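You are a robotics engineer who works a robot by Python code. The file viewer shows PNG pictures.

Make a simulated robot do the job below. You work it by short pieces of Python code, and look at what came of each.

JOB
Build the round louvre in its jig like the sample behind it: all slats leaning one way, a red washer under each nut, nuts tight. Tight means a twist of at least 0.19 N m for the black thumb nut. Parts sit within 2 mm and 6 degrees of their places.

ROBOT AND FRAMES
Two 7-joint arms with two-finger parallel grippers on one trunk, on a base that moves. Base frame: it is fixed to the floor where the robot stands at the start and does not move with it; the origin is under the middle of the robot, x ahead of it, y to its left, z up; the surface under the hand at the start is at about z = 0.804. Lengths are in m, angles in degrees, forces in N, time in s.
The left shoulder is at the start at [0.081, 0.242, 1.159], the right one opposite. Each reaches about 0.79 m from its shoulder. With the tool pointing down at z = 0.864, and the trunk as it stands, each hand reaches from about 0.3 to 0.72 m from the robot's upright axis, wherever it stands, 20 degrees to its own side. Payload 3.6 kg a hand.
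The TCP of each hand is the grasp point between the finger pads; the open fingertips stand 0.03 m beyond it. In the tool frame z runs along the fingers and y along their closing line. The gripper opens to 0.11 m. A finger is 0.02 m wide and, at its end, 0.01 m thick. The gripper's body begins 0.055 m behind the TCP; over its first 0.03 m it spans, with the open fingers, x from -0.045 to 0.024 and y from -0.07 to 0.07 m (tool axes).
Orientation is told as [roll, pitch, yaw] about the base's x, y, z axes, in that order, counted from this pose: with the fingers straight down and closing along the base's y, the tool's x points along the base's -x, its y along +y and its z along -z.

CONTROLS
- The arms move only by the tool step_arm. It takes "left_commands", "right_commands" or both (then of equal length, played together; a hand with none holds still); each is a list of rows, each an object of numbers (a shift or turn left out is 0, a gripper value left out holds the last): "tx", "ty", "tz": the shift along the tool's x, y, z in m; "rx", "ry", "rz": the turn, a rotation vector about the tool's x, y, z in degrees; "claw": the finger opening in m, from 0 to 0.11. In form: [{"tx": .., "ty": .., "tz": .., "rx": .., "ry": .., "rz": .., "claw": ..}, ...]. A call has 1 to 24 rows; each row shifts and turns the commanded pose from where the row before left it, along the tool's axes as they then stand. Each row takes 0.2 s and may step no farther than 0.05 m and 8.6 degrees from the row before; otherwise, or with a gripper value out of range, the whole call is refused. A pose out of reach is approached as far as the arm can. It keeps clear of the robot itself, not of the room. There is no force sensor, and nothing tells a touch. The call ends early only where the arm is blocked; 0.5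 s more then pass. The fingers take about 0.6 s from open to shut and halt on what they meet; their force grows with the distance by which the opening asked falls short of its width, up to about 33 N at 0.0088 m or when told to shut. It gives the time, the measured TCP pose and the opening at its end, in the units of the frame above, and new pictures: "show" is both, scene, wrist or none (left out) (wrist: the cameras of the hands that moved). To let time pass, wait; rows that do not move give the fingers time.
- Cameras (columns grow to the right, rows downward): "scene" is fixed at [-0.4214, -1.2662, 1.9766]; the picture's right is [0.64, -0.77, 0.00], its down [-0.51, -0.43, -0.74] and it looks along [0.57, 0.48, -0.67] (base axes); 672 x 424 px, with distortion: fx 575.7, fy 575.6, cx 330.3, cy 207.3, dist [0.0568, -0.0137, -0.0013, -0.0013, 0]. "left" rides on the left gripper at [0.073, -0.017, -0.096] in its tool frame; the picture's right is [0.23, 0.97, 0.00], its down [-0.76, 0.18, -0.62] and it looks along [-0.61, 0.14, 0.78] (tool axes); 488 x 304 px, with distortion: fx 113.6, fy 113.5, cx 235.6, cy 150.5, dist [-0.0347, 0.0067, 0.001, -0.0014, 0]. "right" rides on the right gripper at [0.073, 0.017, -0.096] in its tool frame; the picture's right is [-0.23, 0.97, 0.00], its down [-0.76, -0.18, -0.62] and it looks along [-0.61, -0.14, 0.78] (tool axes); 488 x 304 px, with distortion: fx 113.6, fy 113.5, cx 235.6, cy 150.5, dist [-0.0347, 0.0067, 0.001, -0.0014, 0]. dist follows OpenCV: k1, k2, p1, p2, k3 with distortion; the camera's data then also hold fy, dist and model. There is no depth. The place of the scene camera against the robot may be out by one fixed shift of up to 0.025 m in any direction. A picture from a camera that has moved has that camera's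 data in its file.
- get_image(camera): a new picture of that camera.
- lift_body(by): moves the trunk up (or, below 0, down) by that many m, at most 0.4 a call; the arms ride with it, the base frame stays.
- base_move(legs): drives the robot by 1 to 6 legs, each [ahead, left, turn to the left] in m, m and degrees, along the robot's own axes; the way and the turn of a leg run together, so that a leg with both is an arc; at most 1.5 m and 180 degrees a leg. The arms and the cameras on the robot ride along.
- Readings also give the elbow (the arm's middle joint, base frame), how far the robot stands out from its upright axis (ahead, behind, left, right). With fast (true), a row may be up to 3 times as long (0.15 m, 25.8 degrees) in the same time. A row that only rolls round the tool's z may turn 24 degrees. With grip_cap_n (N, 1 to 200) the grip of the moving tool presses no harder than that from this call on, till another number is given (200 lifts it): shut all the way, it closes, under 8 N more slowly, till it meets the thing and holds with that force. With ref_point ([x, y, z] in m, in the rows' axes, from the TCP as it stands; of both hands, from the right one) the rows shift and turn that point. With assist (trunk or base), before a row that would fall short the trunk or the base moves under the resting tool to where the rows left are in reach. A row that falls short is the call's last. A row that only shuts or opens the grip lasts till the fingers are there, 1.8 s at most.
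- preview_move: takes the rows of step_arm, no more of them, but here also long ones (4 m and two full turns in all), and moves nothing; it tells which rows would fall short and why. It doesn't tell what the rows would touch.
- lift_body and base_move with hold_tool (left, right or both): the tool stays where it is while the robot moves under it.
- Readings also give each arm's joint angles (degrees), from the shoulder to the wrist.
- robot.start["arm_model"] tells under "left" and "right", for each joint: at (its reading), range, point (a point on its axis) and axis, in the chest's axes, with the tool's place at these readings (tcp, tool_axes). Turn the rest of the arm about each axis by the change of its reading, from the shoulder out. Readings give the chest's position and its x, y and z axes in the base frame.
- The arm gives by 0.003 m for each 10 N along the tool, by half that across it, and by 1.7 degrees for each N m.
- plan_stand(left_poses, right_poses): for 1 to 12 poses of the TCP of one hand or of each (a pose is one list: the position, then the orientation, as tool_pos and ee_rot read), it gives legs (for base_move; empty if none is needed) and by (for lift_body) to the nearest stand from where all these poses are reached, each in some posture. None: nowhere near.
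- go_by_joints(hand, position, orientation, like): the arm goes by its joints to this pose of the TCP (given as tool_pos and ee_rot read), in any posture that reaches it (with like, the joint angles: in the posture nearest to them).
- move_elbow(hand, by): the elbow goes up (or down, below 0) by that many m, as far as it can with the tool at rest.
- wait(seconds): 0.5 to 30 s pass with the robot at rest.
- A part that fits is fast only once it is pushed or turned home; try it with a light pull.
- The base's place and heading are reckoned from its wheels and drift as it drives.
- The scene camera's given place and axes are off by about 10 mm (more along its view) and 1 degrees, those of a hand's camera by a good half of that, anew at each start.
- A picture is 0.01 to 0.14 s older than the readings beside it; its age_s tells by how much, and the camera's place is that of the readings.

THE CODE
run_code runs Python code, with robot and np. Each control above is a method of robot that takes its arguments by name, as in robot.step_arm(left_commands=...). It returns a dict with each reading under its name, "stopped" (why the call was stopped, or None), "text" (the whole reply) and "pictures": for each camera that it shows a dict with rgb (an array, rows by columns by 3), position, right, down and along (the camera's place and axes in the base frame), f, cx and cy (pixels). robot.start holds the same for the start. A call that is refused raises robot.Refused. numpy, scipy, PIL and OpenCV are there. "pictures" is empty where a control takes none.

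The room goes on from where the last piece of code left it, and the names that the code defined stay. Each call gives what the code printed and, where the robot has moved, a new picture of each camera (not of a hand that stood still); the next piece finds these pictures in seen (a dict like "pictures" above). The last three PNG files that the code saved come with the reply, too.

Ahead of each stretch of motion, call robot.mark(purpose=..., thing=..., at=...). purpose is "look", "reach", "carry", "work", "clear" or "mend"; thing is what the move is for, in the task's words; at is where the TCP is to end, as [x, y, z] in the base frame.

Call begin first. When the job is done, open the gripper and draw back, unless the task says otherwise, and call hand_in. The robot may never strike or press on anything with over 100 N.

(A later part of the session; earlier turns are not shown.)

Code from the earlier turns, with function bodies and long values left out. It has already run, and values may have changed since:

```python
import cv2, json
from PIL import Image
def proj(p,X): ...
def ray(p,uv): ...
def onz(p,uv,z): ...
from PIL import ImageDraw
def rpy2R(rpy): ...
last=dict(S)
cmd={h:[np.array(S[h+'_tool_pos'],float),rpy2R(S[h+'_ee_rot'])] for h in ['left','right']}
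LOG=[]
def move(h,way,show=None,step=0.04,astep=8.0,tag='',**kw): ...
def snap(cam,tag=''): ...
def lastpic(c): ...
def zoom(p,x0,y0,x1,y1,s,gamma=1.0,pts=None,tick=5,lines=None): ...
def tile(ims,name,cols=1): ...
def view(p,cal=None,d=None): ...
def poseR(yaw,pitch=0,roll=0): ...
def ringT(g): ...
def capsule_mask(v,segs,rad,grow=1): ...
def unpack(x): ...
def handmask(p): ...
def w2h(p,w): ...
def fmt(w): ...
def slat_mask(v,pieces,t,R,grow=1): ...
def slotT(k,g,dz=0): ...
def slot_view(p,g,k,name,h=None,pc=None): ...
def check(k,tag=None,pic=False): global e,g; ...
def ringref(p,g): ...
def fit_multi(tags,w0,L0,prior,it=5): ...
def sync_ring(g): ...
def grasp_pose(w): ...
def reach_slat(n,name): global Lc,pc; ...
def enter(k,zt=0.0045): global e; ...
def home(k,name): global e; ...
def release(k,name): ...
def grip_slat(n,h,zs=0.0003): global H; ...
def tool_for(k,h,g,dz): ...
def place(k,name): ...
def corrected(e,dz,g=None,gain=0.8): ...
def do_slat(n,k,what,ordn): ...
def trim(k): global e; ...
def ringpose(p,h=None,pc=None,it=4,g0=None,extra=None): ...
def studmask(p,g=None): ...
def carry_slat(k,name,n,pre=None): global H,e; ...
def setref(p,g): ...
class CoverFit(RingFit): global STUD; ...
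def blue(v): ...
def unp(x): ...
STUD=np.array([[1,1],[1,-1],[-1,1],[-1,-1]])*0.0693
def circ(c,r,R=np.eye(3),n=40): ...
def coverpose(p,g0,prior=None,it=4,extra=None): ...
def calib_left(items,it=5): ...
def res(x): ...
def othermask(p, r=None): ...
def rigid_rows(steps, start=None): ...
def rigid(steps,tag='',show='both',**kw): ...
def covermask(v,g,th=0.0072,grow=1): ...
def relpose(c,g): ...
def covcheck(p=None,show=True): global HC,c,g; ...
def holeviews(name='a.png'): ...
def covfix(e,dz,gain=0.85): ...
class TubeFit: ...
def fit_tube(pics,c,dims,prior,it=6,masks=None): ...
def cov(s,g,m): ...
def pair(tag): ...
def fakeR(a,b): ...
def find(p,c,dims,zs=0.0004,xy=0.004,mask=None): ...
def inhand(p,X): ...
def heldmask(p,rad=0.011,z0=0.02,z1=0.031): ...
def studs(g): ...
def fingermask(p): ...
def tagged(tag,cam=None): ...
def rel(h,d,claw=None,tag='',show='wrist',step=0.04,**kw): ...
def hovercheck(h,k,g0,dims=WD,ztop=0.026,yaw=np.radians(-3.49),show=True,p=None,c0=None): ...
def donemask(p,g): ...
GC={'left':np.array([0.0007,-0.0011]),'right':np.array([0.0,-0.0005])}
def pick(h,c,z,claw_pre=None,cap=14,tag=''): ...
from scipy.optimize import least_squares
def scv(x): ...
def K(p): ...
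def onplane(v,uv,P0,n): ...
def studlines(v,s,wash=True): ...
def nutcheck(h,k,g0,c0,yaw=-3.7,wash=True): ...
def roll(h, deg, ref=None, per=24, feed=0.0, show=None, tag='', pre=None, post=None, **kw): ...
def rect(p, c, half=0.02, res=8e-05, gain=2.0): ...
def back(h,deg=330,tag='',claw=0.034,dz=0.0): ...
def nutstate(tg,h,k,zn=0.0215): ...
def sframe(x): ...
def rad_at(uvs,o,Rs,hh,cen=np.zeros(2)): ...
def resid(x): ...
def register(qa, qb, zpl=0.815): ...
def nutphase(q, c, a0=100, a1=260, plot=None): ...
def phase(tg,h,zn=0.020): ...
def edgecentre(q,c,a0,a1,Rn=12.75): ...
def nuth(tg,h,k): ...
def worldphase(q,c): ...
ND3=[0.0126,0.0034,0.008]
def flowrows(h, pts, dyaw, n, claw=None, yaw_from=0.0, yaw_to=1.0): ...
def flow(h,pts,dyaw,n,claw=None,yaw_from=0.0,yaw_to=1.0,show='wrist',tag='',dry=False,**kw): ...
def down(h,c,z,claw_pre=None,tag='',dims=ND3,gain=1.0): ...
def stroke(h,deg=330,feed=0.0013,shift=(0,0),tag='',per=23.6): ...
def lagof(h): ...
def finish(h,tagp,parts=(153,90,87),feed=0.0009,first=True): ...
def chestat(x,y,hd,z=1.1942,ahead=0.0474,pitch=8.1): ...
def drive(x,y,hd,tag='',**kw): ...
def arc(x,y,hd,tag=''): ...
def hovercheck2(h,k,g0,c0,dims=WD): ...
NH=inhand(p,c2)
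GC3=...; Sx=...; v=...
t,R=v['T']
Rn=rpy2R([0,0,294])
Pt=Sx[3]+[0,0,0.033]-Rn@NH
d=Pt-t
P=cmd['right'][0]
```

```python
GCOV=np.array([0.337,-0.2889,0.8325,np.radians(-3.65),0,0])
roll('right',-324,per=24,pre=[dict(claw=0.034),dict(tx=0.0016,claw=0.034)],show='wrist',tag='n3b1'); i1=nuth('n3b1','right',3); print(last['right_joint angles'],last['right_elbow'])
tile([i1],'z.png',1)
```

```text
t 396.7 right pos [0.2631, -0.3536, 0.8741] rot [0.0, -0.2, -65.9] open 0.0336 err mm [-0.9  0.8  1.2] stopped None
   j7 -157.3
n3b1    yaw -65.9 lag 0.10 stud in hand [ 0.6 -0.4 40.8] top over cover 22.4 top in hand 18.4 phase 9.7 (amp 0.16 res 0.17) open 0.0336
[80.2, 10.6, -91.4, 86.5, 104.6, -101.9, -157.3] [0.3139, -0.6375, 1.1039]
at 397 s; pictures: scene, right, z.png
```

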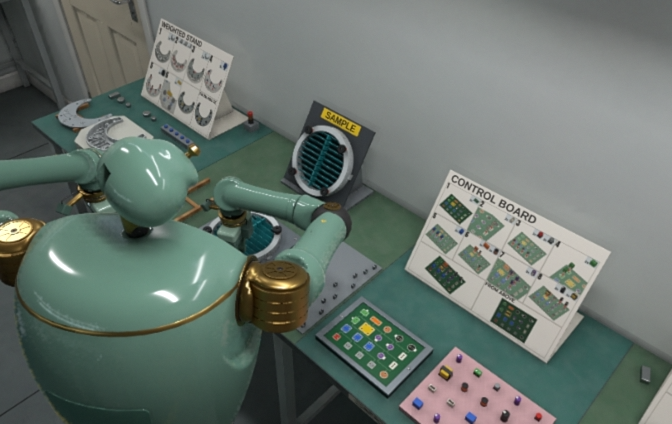

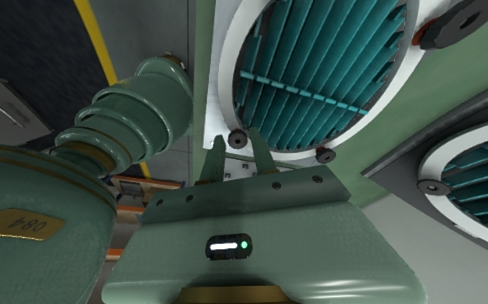

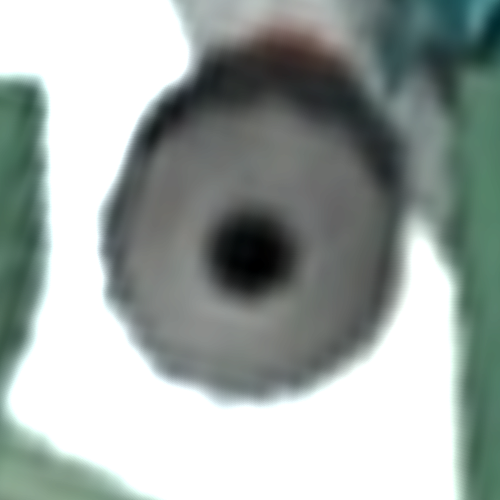

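```python
ims=[]
for i in (2,3,4):
    stroke('right',330,feed=0.0009,shift=(0.0007,0.0004) if i==2 else (0,0),tag='n3s%d'%i); lg=lagof('right'); print('   lag %.2f'%lg)
    if lg>0.65 or last['stopped']: break
    back('right',330,tag='n3b%d'%i); ims.append(nuth('n3b%d'%i,'right',3))
tile(ims,'z.png',3)
```

```text
t 400.6 right pos [0.264, -0.3539, 0.8731] rot [0.0, 0.0, -36.4] open 0.0241 err mm [-0.1 -0.3  1.1] stopped None
   j7 157.8
   lag -0.33
t 404.2 right pos [0.264, -0.3521, 0.8722] rot [0.0, -0.2, -66.0] open 0.0342 err mm [-0.1  1.5  0.2] stopped None
   j7 -157.5
n3b2    yaw -66.0 lag -0.01 stud in hand [-0.6 -0.6 38.7] top over cover 21.8 top in hand 17.0 phase 12.8 (amp 0.26 res 0.16) open 0.0342
t 407.9 right pos [0.2638, -0.3515, 0.8708] rot [-0.3, 0.1, -36.4] open 0.0231 err mm [-0.3  2.1 -0.3] stopped None
   j7 157.7
   lag -0.44
t 411.6 right pos [0.2644, -0.3535, 0.8709] rot [0.0, 0.0, -65.8] open 0.0343 err mm [ 0.3  0.1 -0.2] stopped None
   j7 -158.0
n3b3    yaw -65.7 lag 0.27 stud in hand [ 0.5 -0.4 38.1] top over cover 20.5 top in hand 17.6 phase 12.6 (amp 0.21 res 0.14) open 0.0343
t 415.3 right pos [0.2649, -0.3533, 0.8701] rot [-0.2, 0.1, -36.3] open 0.0249 err mm [ 0.8  0.3 -0.1] stopped None
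   j7 158.6
   lag -0.35
t 419.0 right pos [0.2638, -0.3527, 0.869] rot [0.0, -0.1, -65.9] open 0.0339 err mm [-0.3  0.9 -1.2] stopped None
   j7 -157.8
n3b4    yaw -65.9 lag 0.13 stud in hand [ 0.2 -0.8 36.4] top over cover 20.3 top in hand 16.1 phase 11.1 (amp 0.28 res 0.28) open 0.0339
at 419 s; pictures: scene, right, z.png
```

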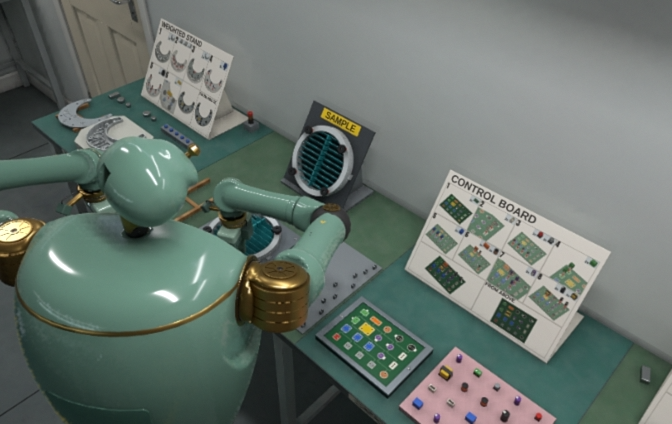

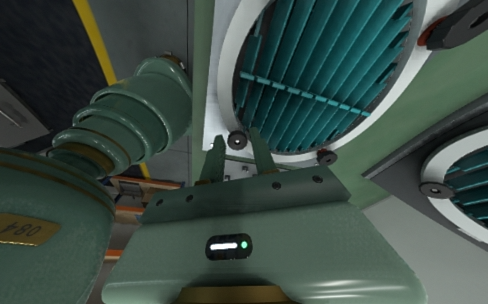

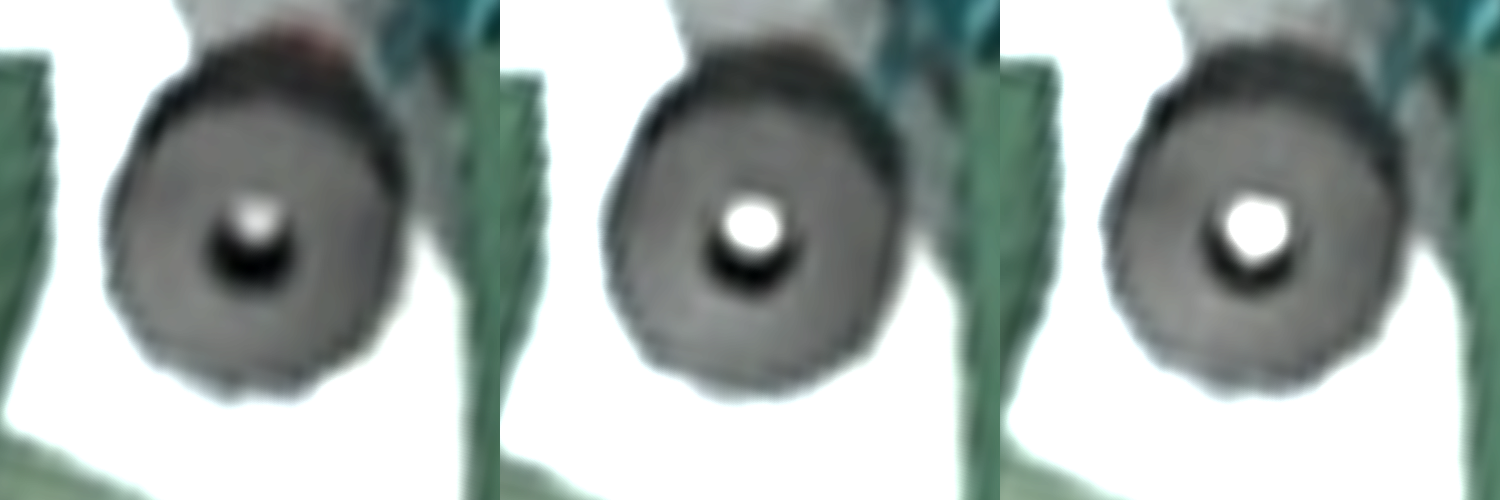

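```python
def finish(h,tagp,parts,feed,thr):
    for j,a in enumerate(parts):
        tg='%s_%d'%(tagp,j)
        if j==0: stroke(h,a,feed=feed*a/330,tag=tg,per=23)
        else: roll(h,a,per=18,feed=feed*a/330,show='wrist',tag=tg)
        lg=lagof(h); print('   lag %.2f open %.4f'%(lg,last[h+'_opening']))
        if lg>thr or last['stopped']: return True
    return False
hit=finish('right','n3s5',(330,),0.0005,0.15)
if not hit:
    back('right',330,tag='n3b5'); tile([nuth('n3b5','right',3)],'z.png',1)
    hit=finish('right','n3s6',(130,100,100),0.0003,0.3)
print(hit)
```

```text
t 422.8 right pos [0.2649, -0.3512, 0.8698] rot [0.0, 0.1, -35.7] open 0.0246 err mm [0.8 2.4 0.1] stopped None
   j7 157.9
   lag 0.29 open 0.0246
True
at 423 s; pictures: scene, right
```

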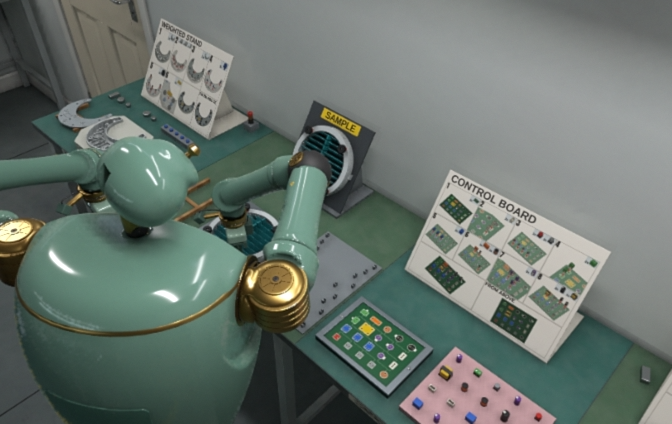

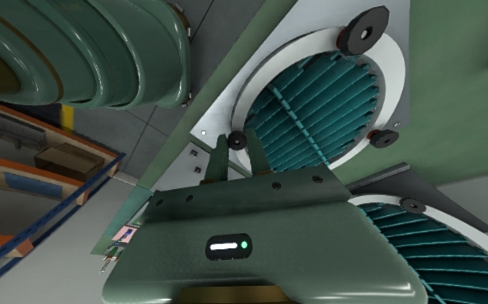

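```python
roll('right',10,per=5,show='wrist',tag='n3t'); l1=lagof('right'); print('lag %.2f'%l1,last['right_joint angles'])
move('right',[(None,None,0.036)],show='wrist',tag='n3to'); l2=lagof('right'); print('lag %.2f'%l2,last['right_joint angles'])
def register2(qa,qb):
    # only points on the ring and its jig
    va=view(qa); ga=cv2.cvtColor(qa['rgb'],cv2.COLOR_RGB2GRAY); gb=cv2.cvtColor(qb['rgb'],cv2.COLOR_RGB2GRAY)
    m=cv2.dilate((handmask(qa)|handmask(qb)|heldmask(qa,0.017,0.015,0.035)).astype(np.uint8),np.ones((13,13),np.uint8))
    pa=cv2.goodFeaturesToTrack(ga,500,0.003,4,mask=(1-m).astype(np.uint8)*255)
    pb,st,er=cv2.calcOpticalFlowPyrLK(ga,gb,pa,None,winSize=(11,11),maxLevel=2,criteria=(3,50,0.001))
    pr,st2,er=cv2.calcOpticalFlowPyrLK(gb,ga,pb,None,winSize=(11,11),maxLevel=2,criteria=(3,50,0.001))
    ok=(st[:,0]>0)&(np.linalg.norm(pr-pa,axis=2)[:,0]<0.15); pa=pa[ok,0].astype(float); pb=pb[ok,0].astype(float)
    ok=ray(va,pa)[:,2]<-0.25; pa,pb=pa[ok],pb[ok]
    X=onz(va,pa,0.83); gq=np.hypot(X[:,0]-GCOV[0],X[:,1]-GCOV[1])>0.11; X[gq]=onz(va,pa[gq],0.807)
    ok=(X[:,0]>0.22)&(X[:,0]<0.56); X,pb=X[ok],pb[ok]
    o=least_squares(lambda x:(proj(view(qa,d=np.r_[x[:3]/1000,np.radians(x[3:])]),X)-pb).ravel(),np.zeros(6),loss='soft_l1',f_scale=0.1)
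    return np.round(o.x,2),round(float(np.median(np.abs(o.fun))),2),len(X)
print('spring',register2(tagged('n3t','right'),tagged('n3to','right')))
print('third nut',register2(tagged('n4t','left'),tagged('n4to','left')))
```

```text
t 423.8 right pos [0.2642, -0.3515, 0.868] rot [-0.1, 0.2, -46.1] open 0.024 err mm [ 0.1  2.1 -1.7] stopped None
   j7 167.2
lag -0.09 [107.9, -0.3, -130.2, 85.9, 122.5, -60.0, 167.2]
t 424.5 right pos [0.2641, -0.3513, 0.8682] rot [-0.1, 0.2, -46.1] open 0.0361 err mm [-0.   2.3 -1.5] stopped None
lag -0.10 [107.9, -0.4, -130.1, 85.8, 122.6, -60.1, 167.2]
spring (array([-0.11,  0.14,  0.03,  0.01, -0.05, -0.08]), 0.14, 128)
third nut (array([-1.27, -0.57,  0.46, -0.17, -0.35, -1.59]), 0.39, 46)
at 425 s; pictures: scene, right
```

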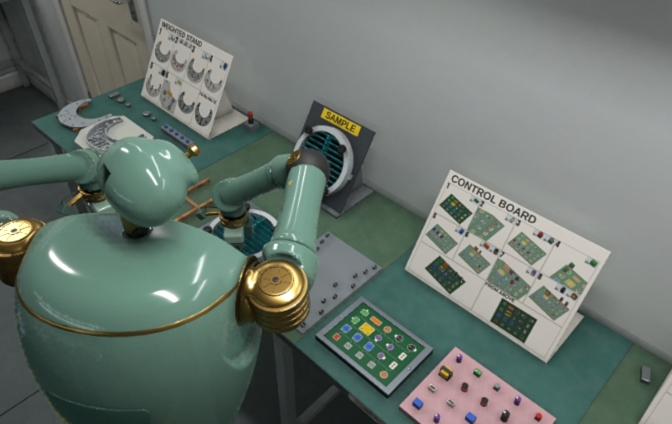

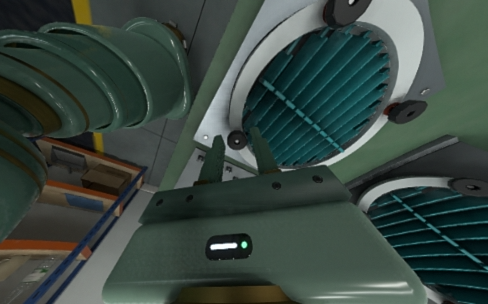

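```python
roll('right',-140,per=24,show='wrist',tag='n3b5'); i0=nuth('n3b5','right',3)
q=tagged('n3to','right'); t,R=view(q)['T']
tile([i0,rect(q,t+R@np.r_[GC['right'],0.016])],'z.png',2)
```

```text
t 426.2 right pos [0.263, -0.3525, 0.8702] rot [0.2, -0.3, 94.2] open 0.0361 err mm [-1.1  1.1  0.5] stopped None
   j7 36.8
n3b5    yaw  94.2 lag 0.17 stud in hand [ 0.3 -0.8 36.9] top over cover 7.3 top in hand 29.6 phase 25.9 (amp 0.10 res 1.50) open 0.0361
at 426 s; pictures: scene, right, z.png
```

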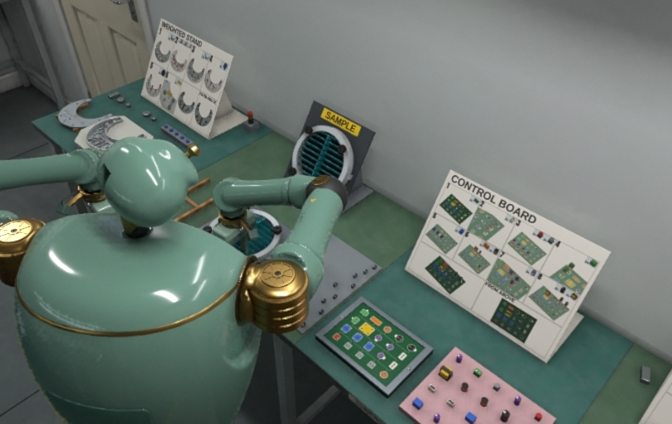

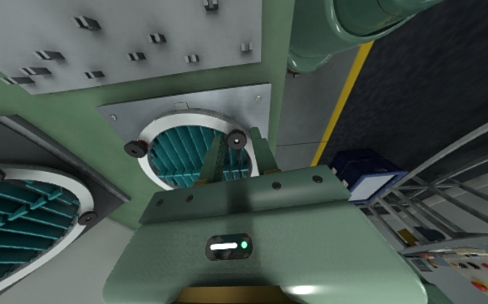

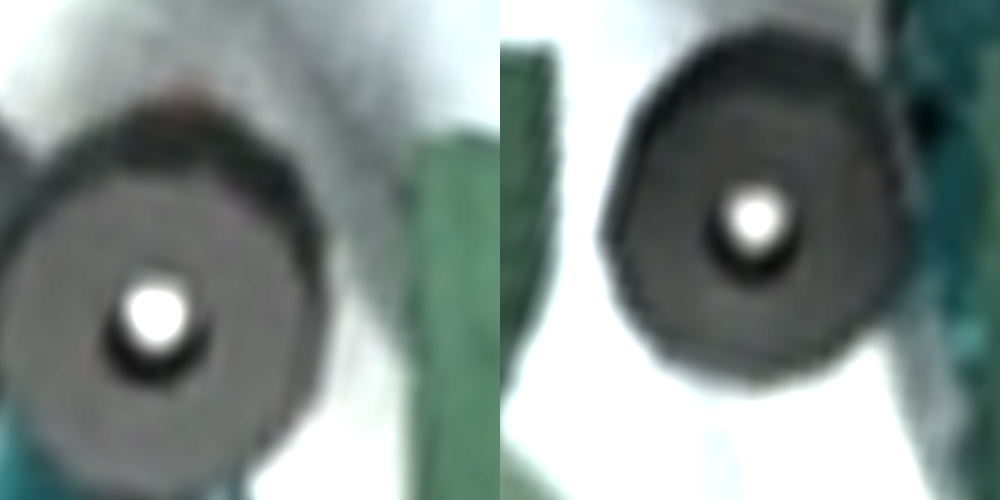

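```python
roll('right',14,per=5,pre=[dict(claw=0.0)],show='wrist',tag='n3t2',grip_cap_n=200); print('lag %.2f'%lagof('right'),last['right_opening'])
```

```text
t 427.5 right pos [0.2648, -0.3529, 0.8701] rot [0.0, -0.3, 81.0] open 0.0236 err mm [0.7 0.7 0.4] stopped None
   j7 49.8
lag 0.91 0.0236
at 428 s; pictures: scene, right
```

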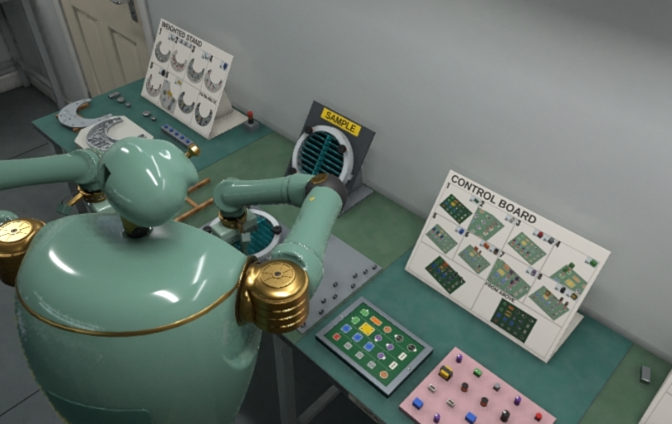

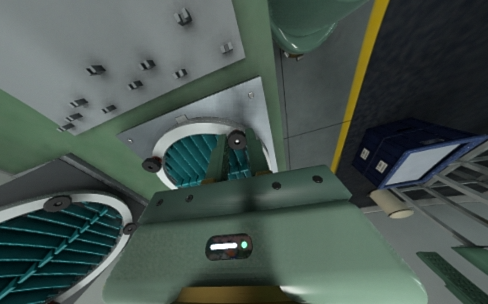

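```python
robot.mark(purpose='clear',thing='finished louvre',at=[0.24,-0.60,0.98])
move('right',[(None,None,0.045)],show='wrist',tag='n3t2o'); l2=lagof('right'); print('lag %.2f'%l2)
sp=register2(tagged('n3t2','right'),tagged('n3t2o','right')); print('spring',sp)
if sp[0][5]<-0.5:
    P=cmd['right'][0]
    flow('right',[P+[0,0,0.037],[0.262,-0.375,0.94],[0.258,-0.42,0.965]],-24,5,claw=0.06,yaw_from=0.2,tag='final1')
    p=lastpic('right'); Image.fromarray(p['rgb']).resize((1464,912),Image.BICUBIC).save('a.png')
```

```text
t 428.1 right pos [0.2646, -0.3523, 0.8678] rot [0.0, -0.2, 79.8] open 0.0451 err mm [ 0.5  1.3 -1.9] stopped None
lag -0.24
spring (array([ 0.26,  0.48, -0.39, -0.08,  0.13, -1.24]), 0.1, 106)
max step 0.030 max turn 6.0
t 429.6 right pos [0.2598, -0.4202, 0.9642] rot [0.1, -0.2, 56.3] open 0.0602 err mm [ 1.8 -0.2 -0.8] stopped None
   joints [112.3, 19.3, -114.3, 108.0, 120.2, -79.6, 79.0]
at 430 s; pictures: scene, right, a.png
```

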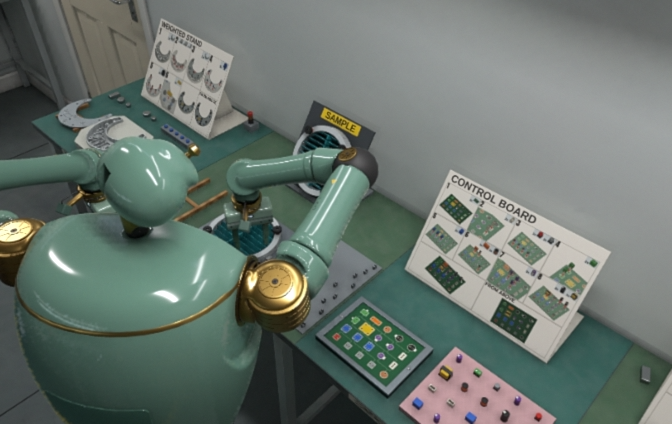

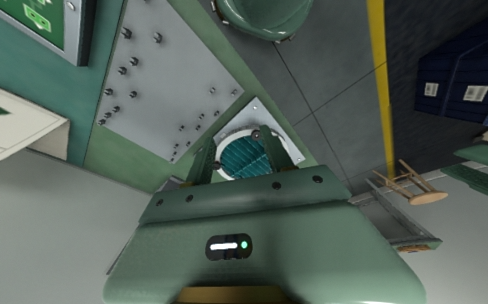

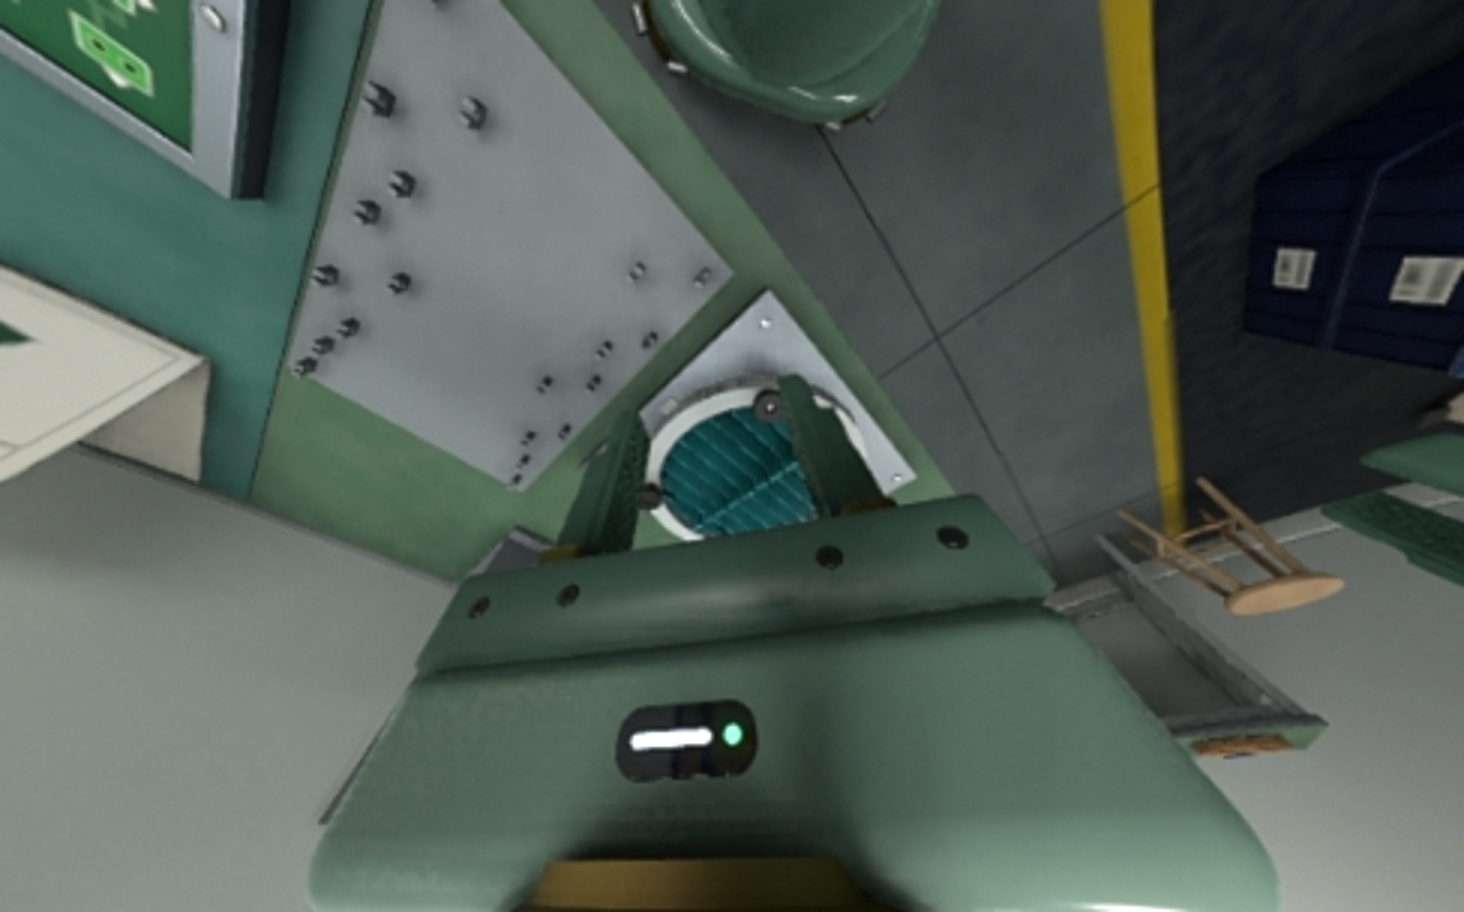

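```python
flow('right',[[0.26,-0.55,0.98],[0.27,-0.76,0.99]],-45,9,claw=0.06,tag='final2')
ps=snap('scene','final')
def nuttop(tg,cam,k,g0):
    q=tagged(tg,cam); v=view(q); g1=g0.copy()
    for i in range(2):
        gg,sd,rms,f=coverpose(q,g1,prior=[.002,.002,.002,.001,.002,.002],extra=heldmask(q,0.017,0.015,0.035)|donemask(q,g1)); g1[:3]=gg[:3]
    return q,v,gg
q,v,gg=nuttop('n3b4','right',0,GCOV); print(fmt(gg))
Sx=studs(gg)
Ls=[proj(v,circ(s+[0,0,0.0186],0.0128)) for s in Sx]+[proj(v,circ(s,0.008)) for s in Sx]+[proj(v,circ(gg[:3],r_,ringT(gg)[1],200)) for r_ in (0.09,0.106)]
tile([zoom(q,200,0,488,215,6,0.7,lines=Ls,tick=0)],'a.png',1)
q2,v2,g2=nuttop('n3to','right',0,GCOV); print(fmt(g2))
tile([zoom(q2,180,0,488,304,5,0.7,tick=0)],'b.png',1)
s0=LOG[0]; tile([Image.fromarray(s0['rgb']).resize((1344,848),Image.BICUBIC),Image.fromarray(ps['rgb']).resize((1344,848),Image.BICUBIC)],'z.png',1)
```

```text
max step 0.044 max turn 5.0
t 431.6 right pos [0.2645, -0.6725, 0.9857] rot [0.2, 0.3, 21.0] open 0.0602 err mm [-5.5 87.5 -4.3] stopped None
   joints [124.7, 72.7, -124.3, 143.8, 116.1, -94.0, 104.3]
[ 337.13 -288.65  832.52][-3.65 -0.1   0.01]
[ 337.68 -288.05  831.52][-3.65 -0.28 -0.22]
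at 432 s; pictures: scene, right, a.png, b.png, z.png
```

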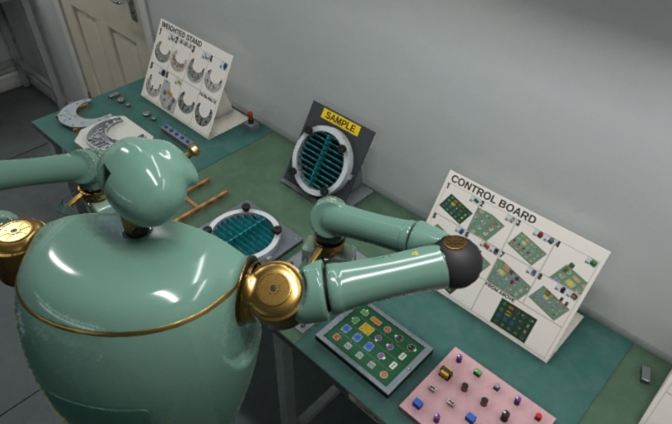

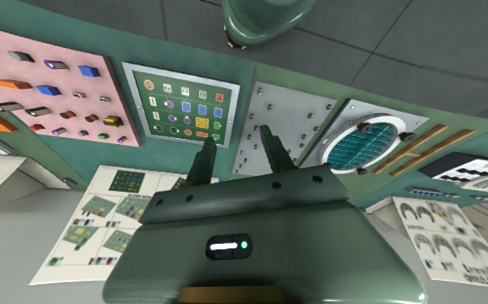

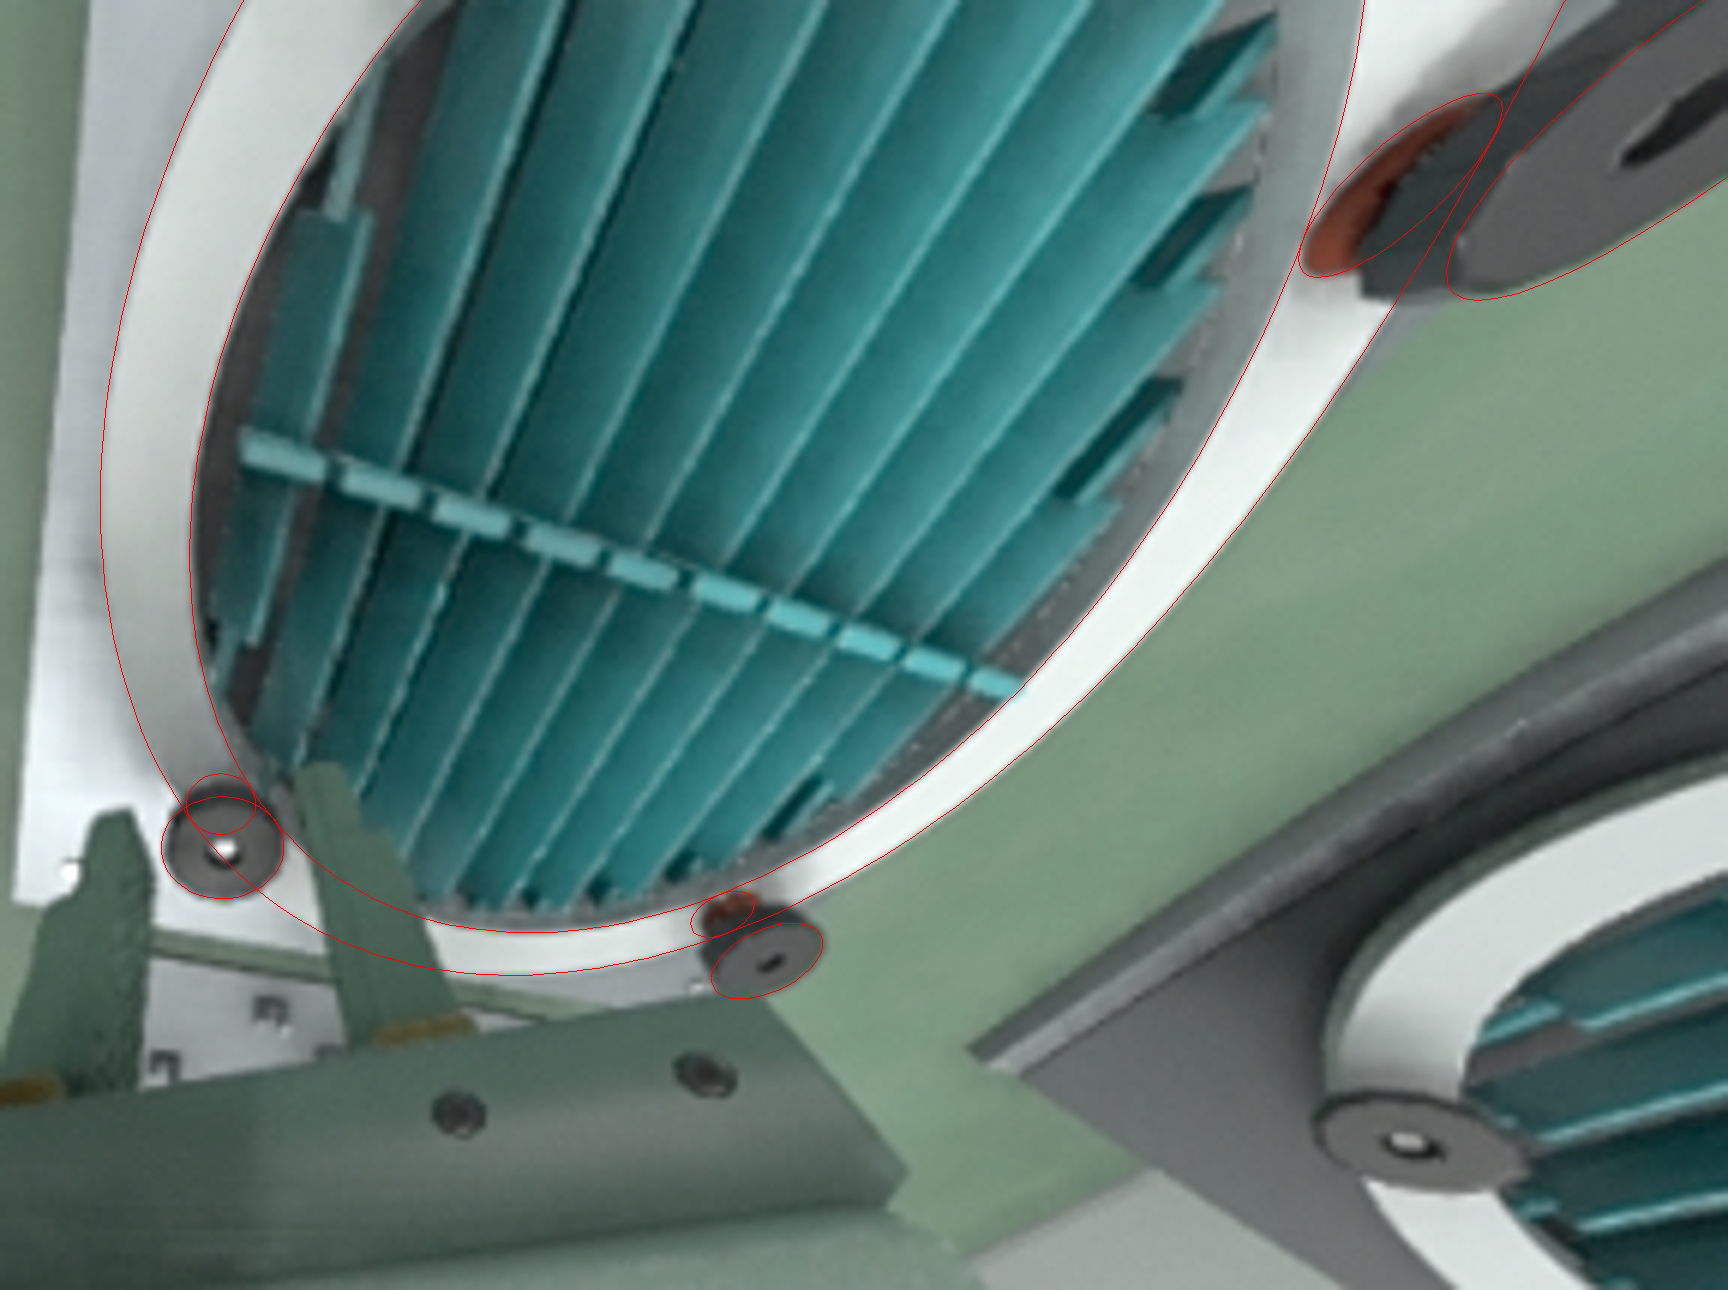

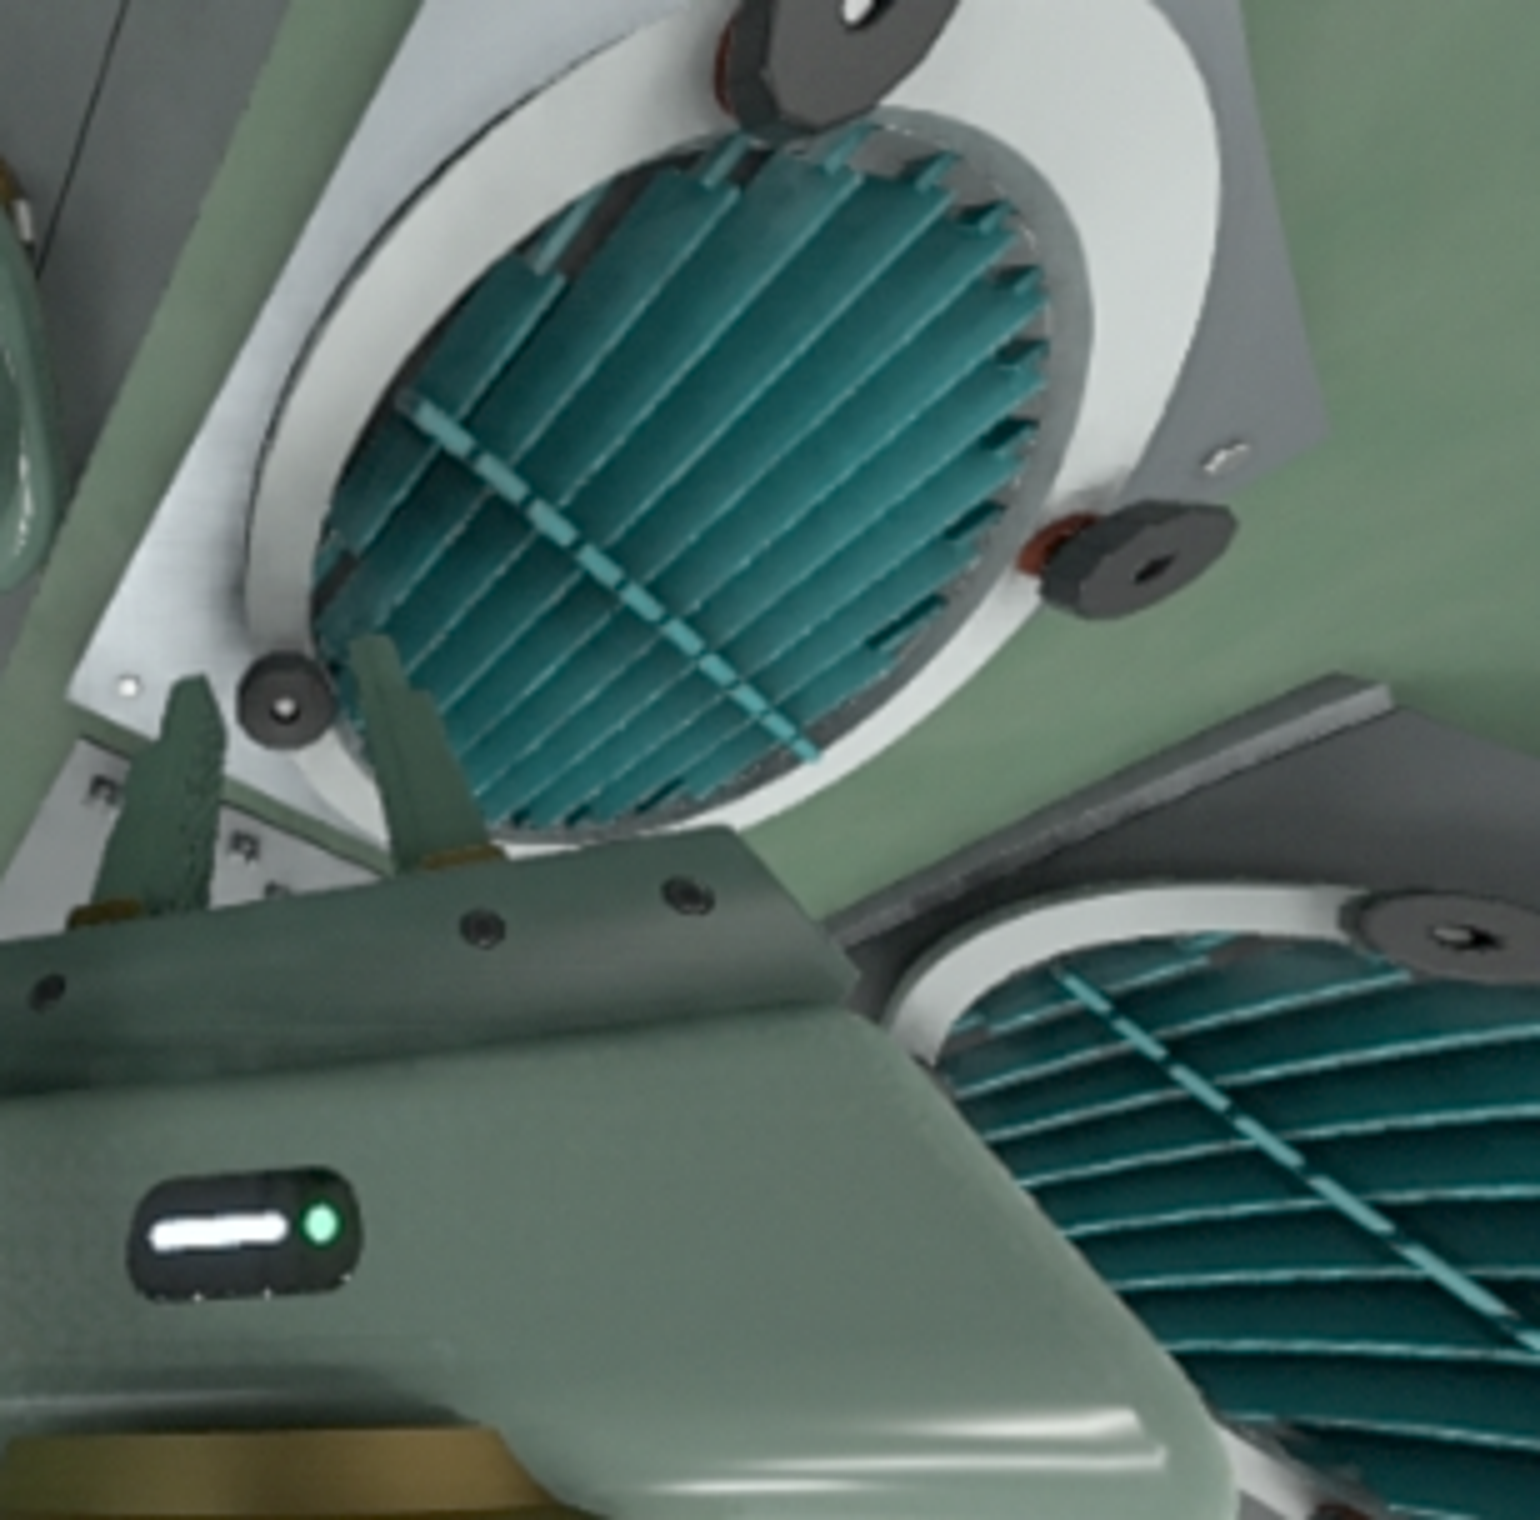

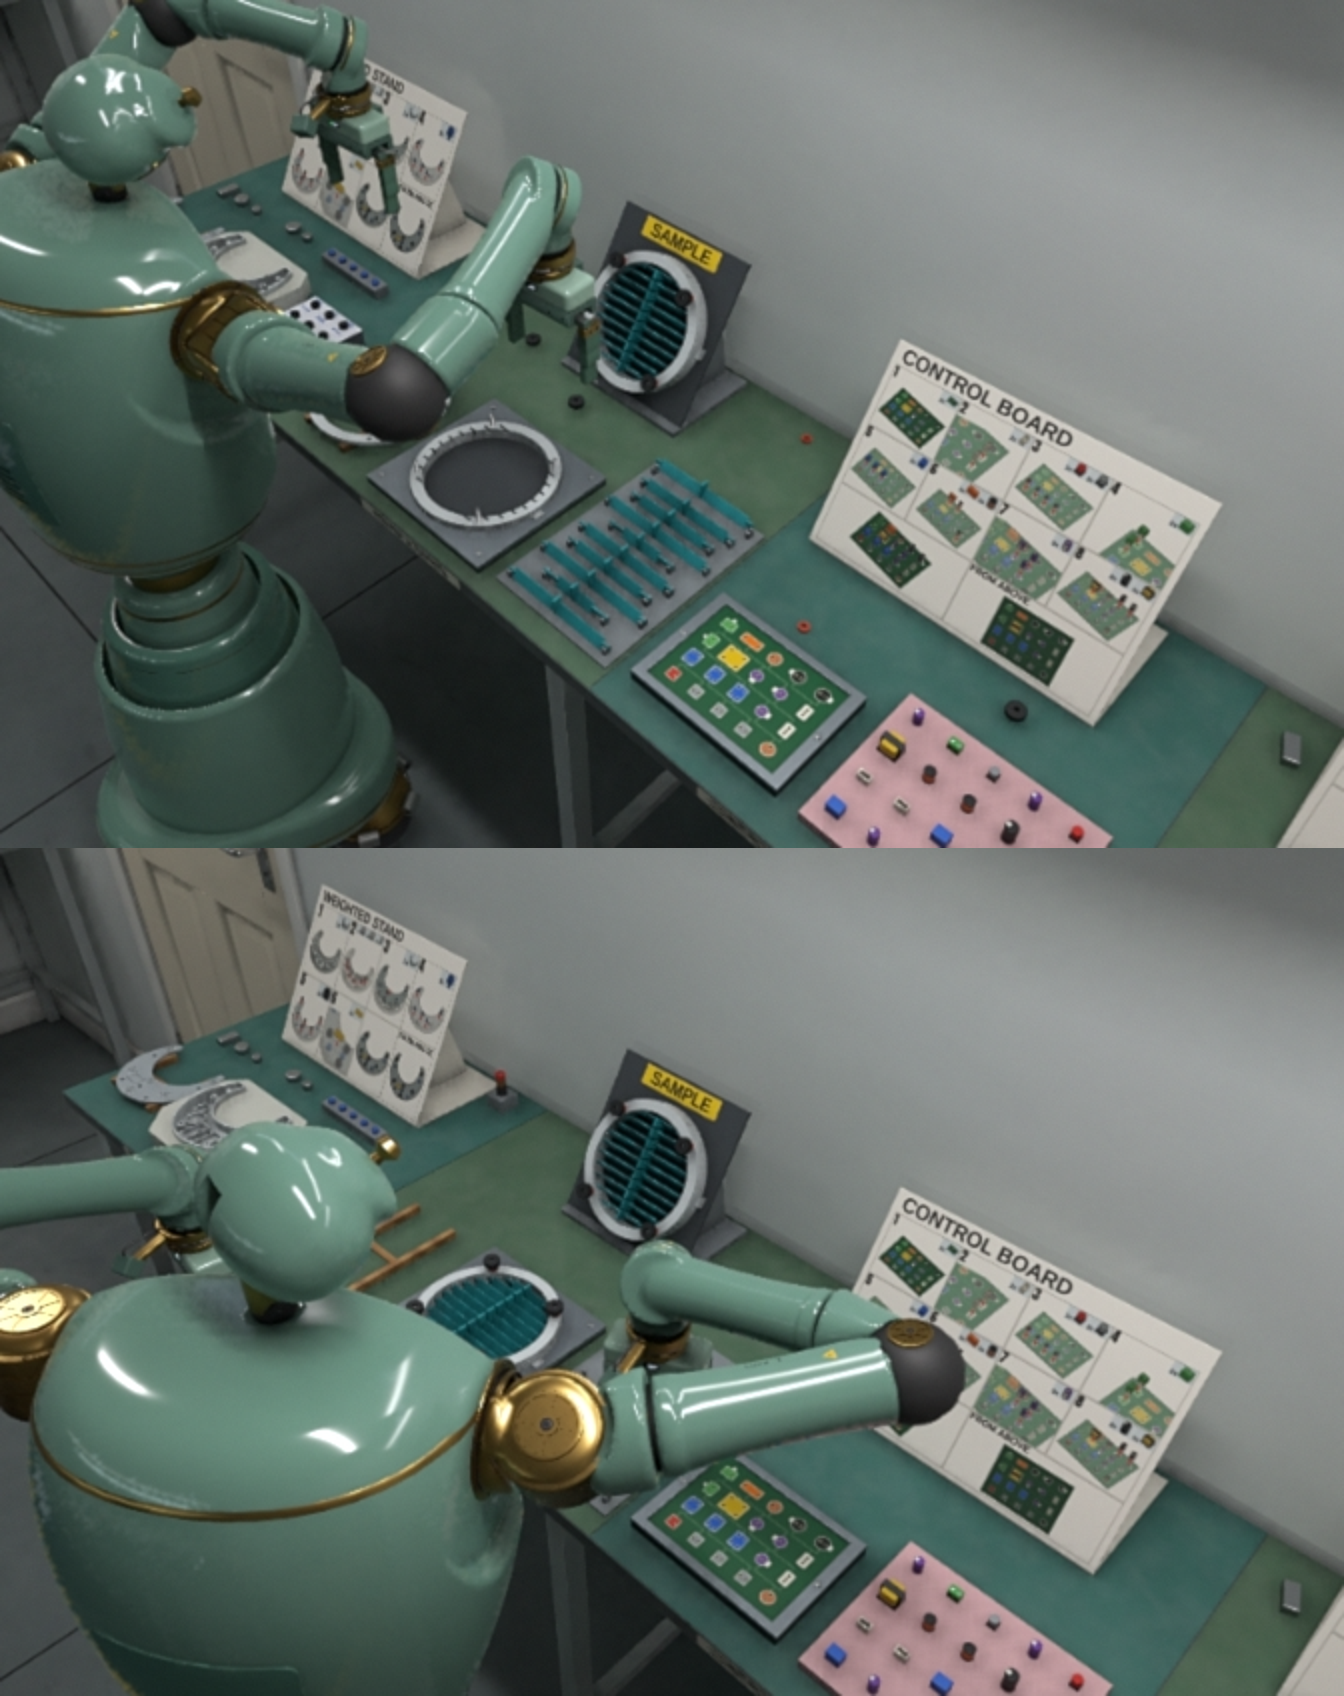

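```python
def localortho(v,t,R,zl,half=0.115,res=0.0003,gain=1.3):
    a=np.arange(-half,half,res); X=t+(-a[:,None,None])*R[:,0]+(-a[None,:,None])*R[:,1]+zl*R[:,2]
    uv=proj(v,X).astype(np.float32); im=cv2.remap(v['rgb'],uv[...,0],uv[...,1],cv2.INTER_CUBIC)
    I=Image.fromarray(np.clip((im/255.)**0.7*255*gain,0,255).astype(np.uint8)); D=ImageDraw.Draw(I)
    for r_ in (0.09,0.106): D.ellipse([(half-r_)/res,(half-r_)/res,(half+r_)/res,(half+r_)/res],outline=(255,0,0))
    print('camera in local frame',np.round(R.T@(v['position']-t),3)); return I
q=tagged('liftw4','right'); v=view(q)
sg=1 if poseR(0,0.5,0)[2,0]>0 else -1
Rs=poseR(np.radians(-3.7),sg*0.995,0); cs=np.array([0.6134,-0.2561+0.008,0.8664])+Rs@np.array([0.0693,-0.0693,0])
g1=np.r_[cs,np.radians(-3.7),sg*0.995,0]
for i in range(4):
    t,R=ringT(g1); nm=capsule_mask(v,[(t+R@np.r_[s_,0],t+R@np.r_[s_,0.018]) for s_ in STUD],0.0145)
    gs,sd,rms,f=coverpose(q,g1,prior=[.005,.005,.005,.002,.02,.004],extra=nm); g1=gs.copy()
print('sample',fmt(gs),rms)
I1=localortho(v,*ringT(gs),-0.006)
q2=tagged('n3s5_0','right'); v2=view(q2); g1=GCOV.copy()
for i in range(2): g2,sd,rms,f=coverpose(q2,g1,prior=[.002,.002,.002,.001,.002,.002],extra=heldmask(q2,0.017,0.015,0.035)|donemask(q2,g1)); g1[:3]=g2[:3]
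I2=localortho(v2,*ringT(g2),-0.006,gain=1.0)
tile([I1,I2],'z.png',2)
pf=lastpic('right'); tile([zoom(pf,300,90,430,185,12,0.7,tick=0)],'a.png',1)
```

```text
sample [ 644.01 -316.46  926.74][ -3.52 -58.76   0.88] 4.397908537634659
camera in local frame [-0.112  0.093  0.344]
camera in local frame [-0.127 -0.013  0.137]
at 432 s; pictures: z.png, a.png
```

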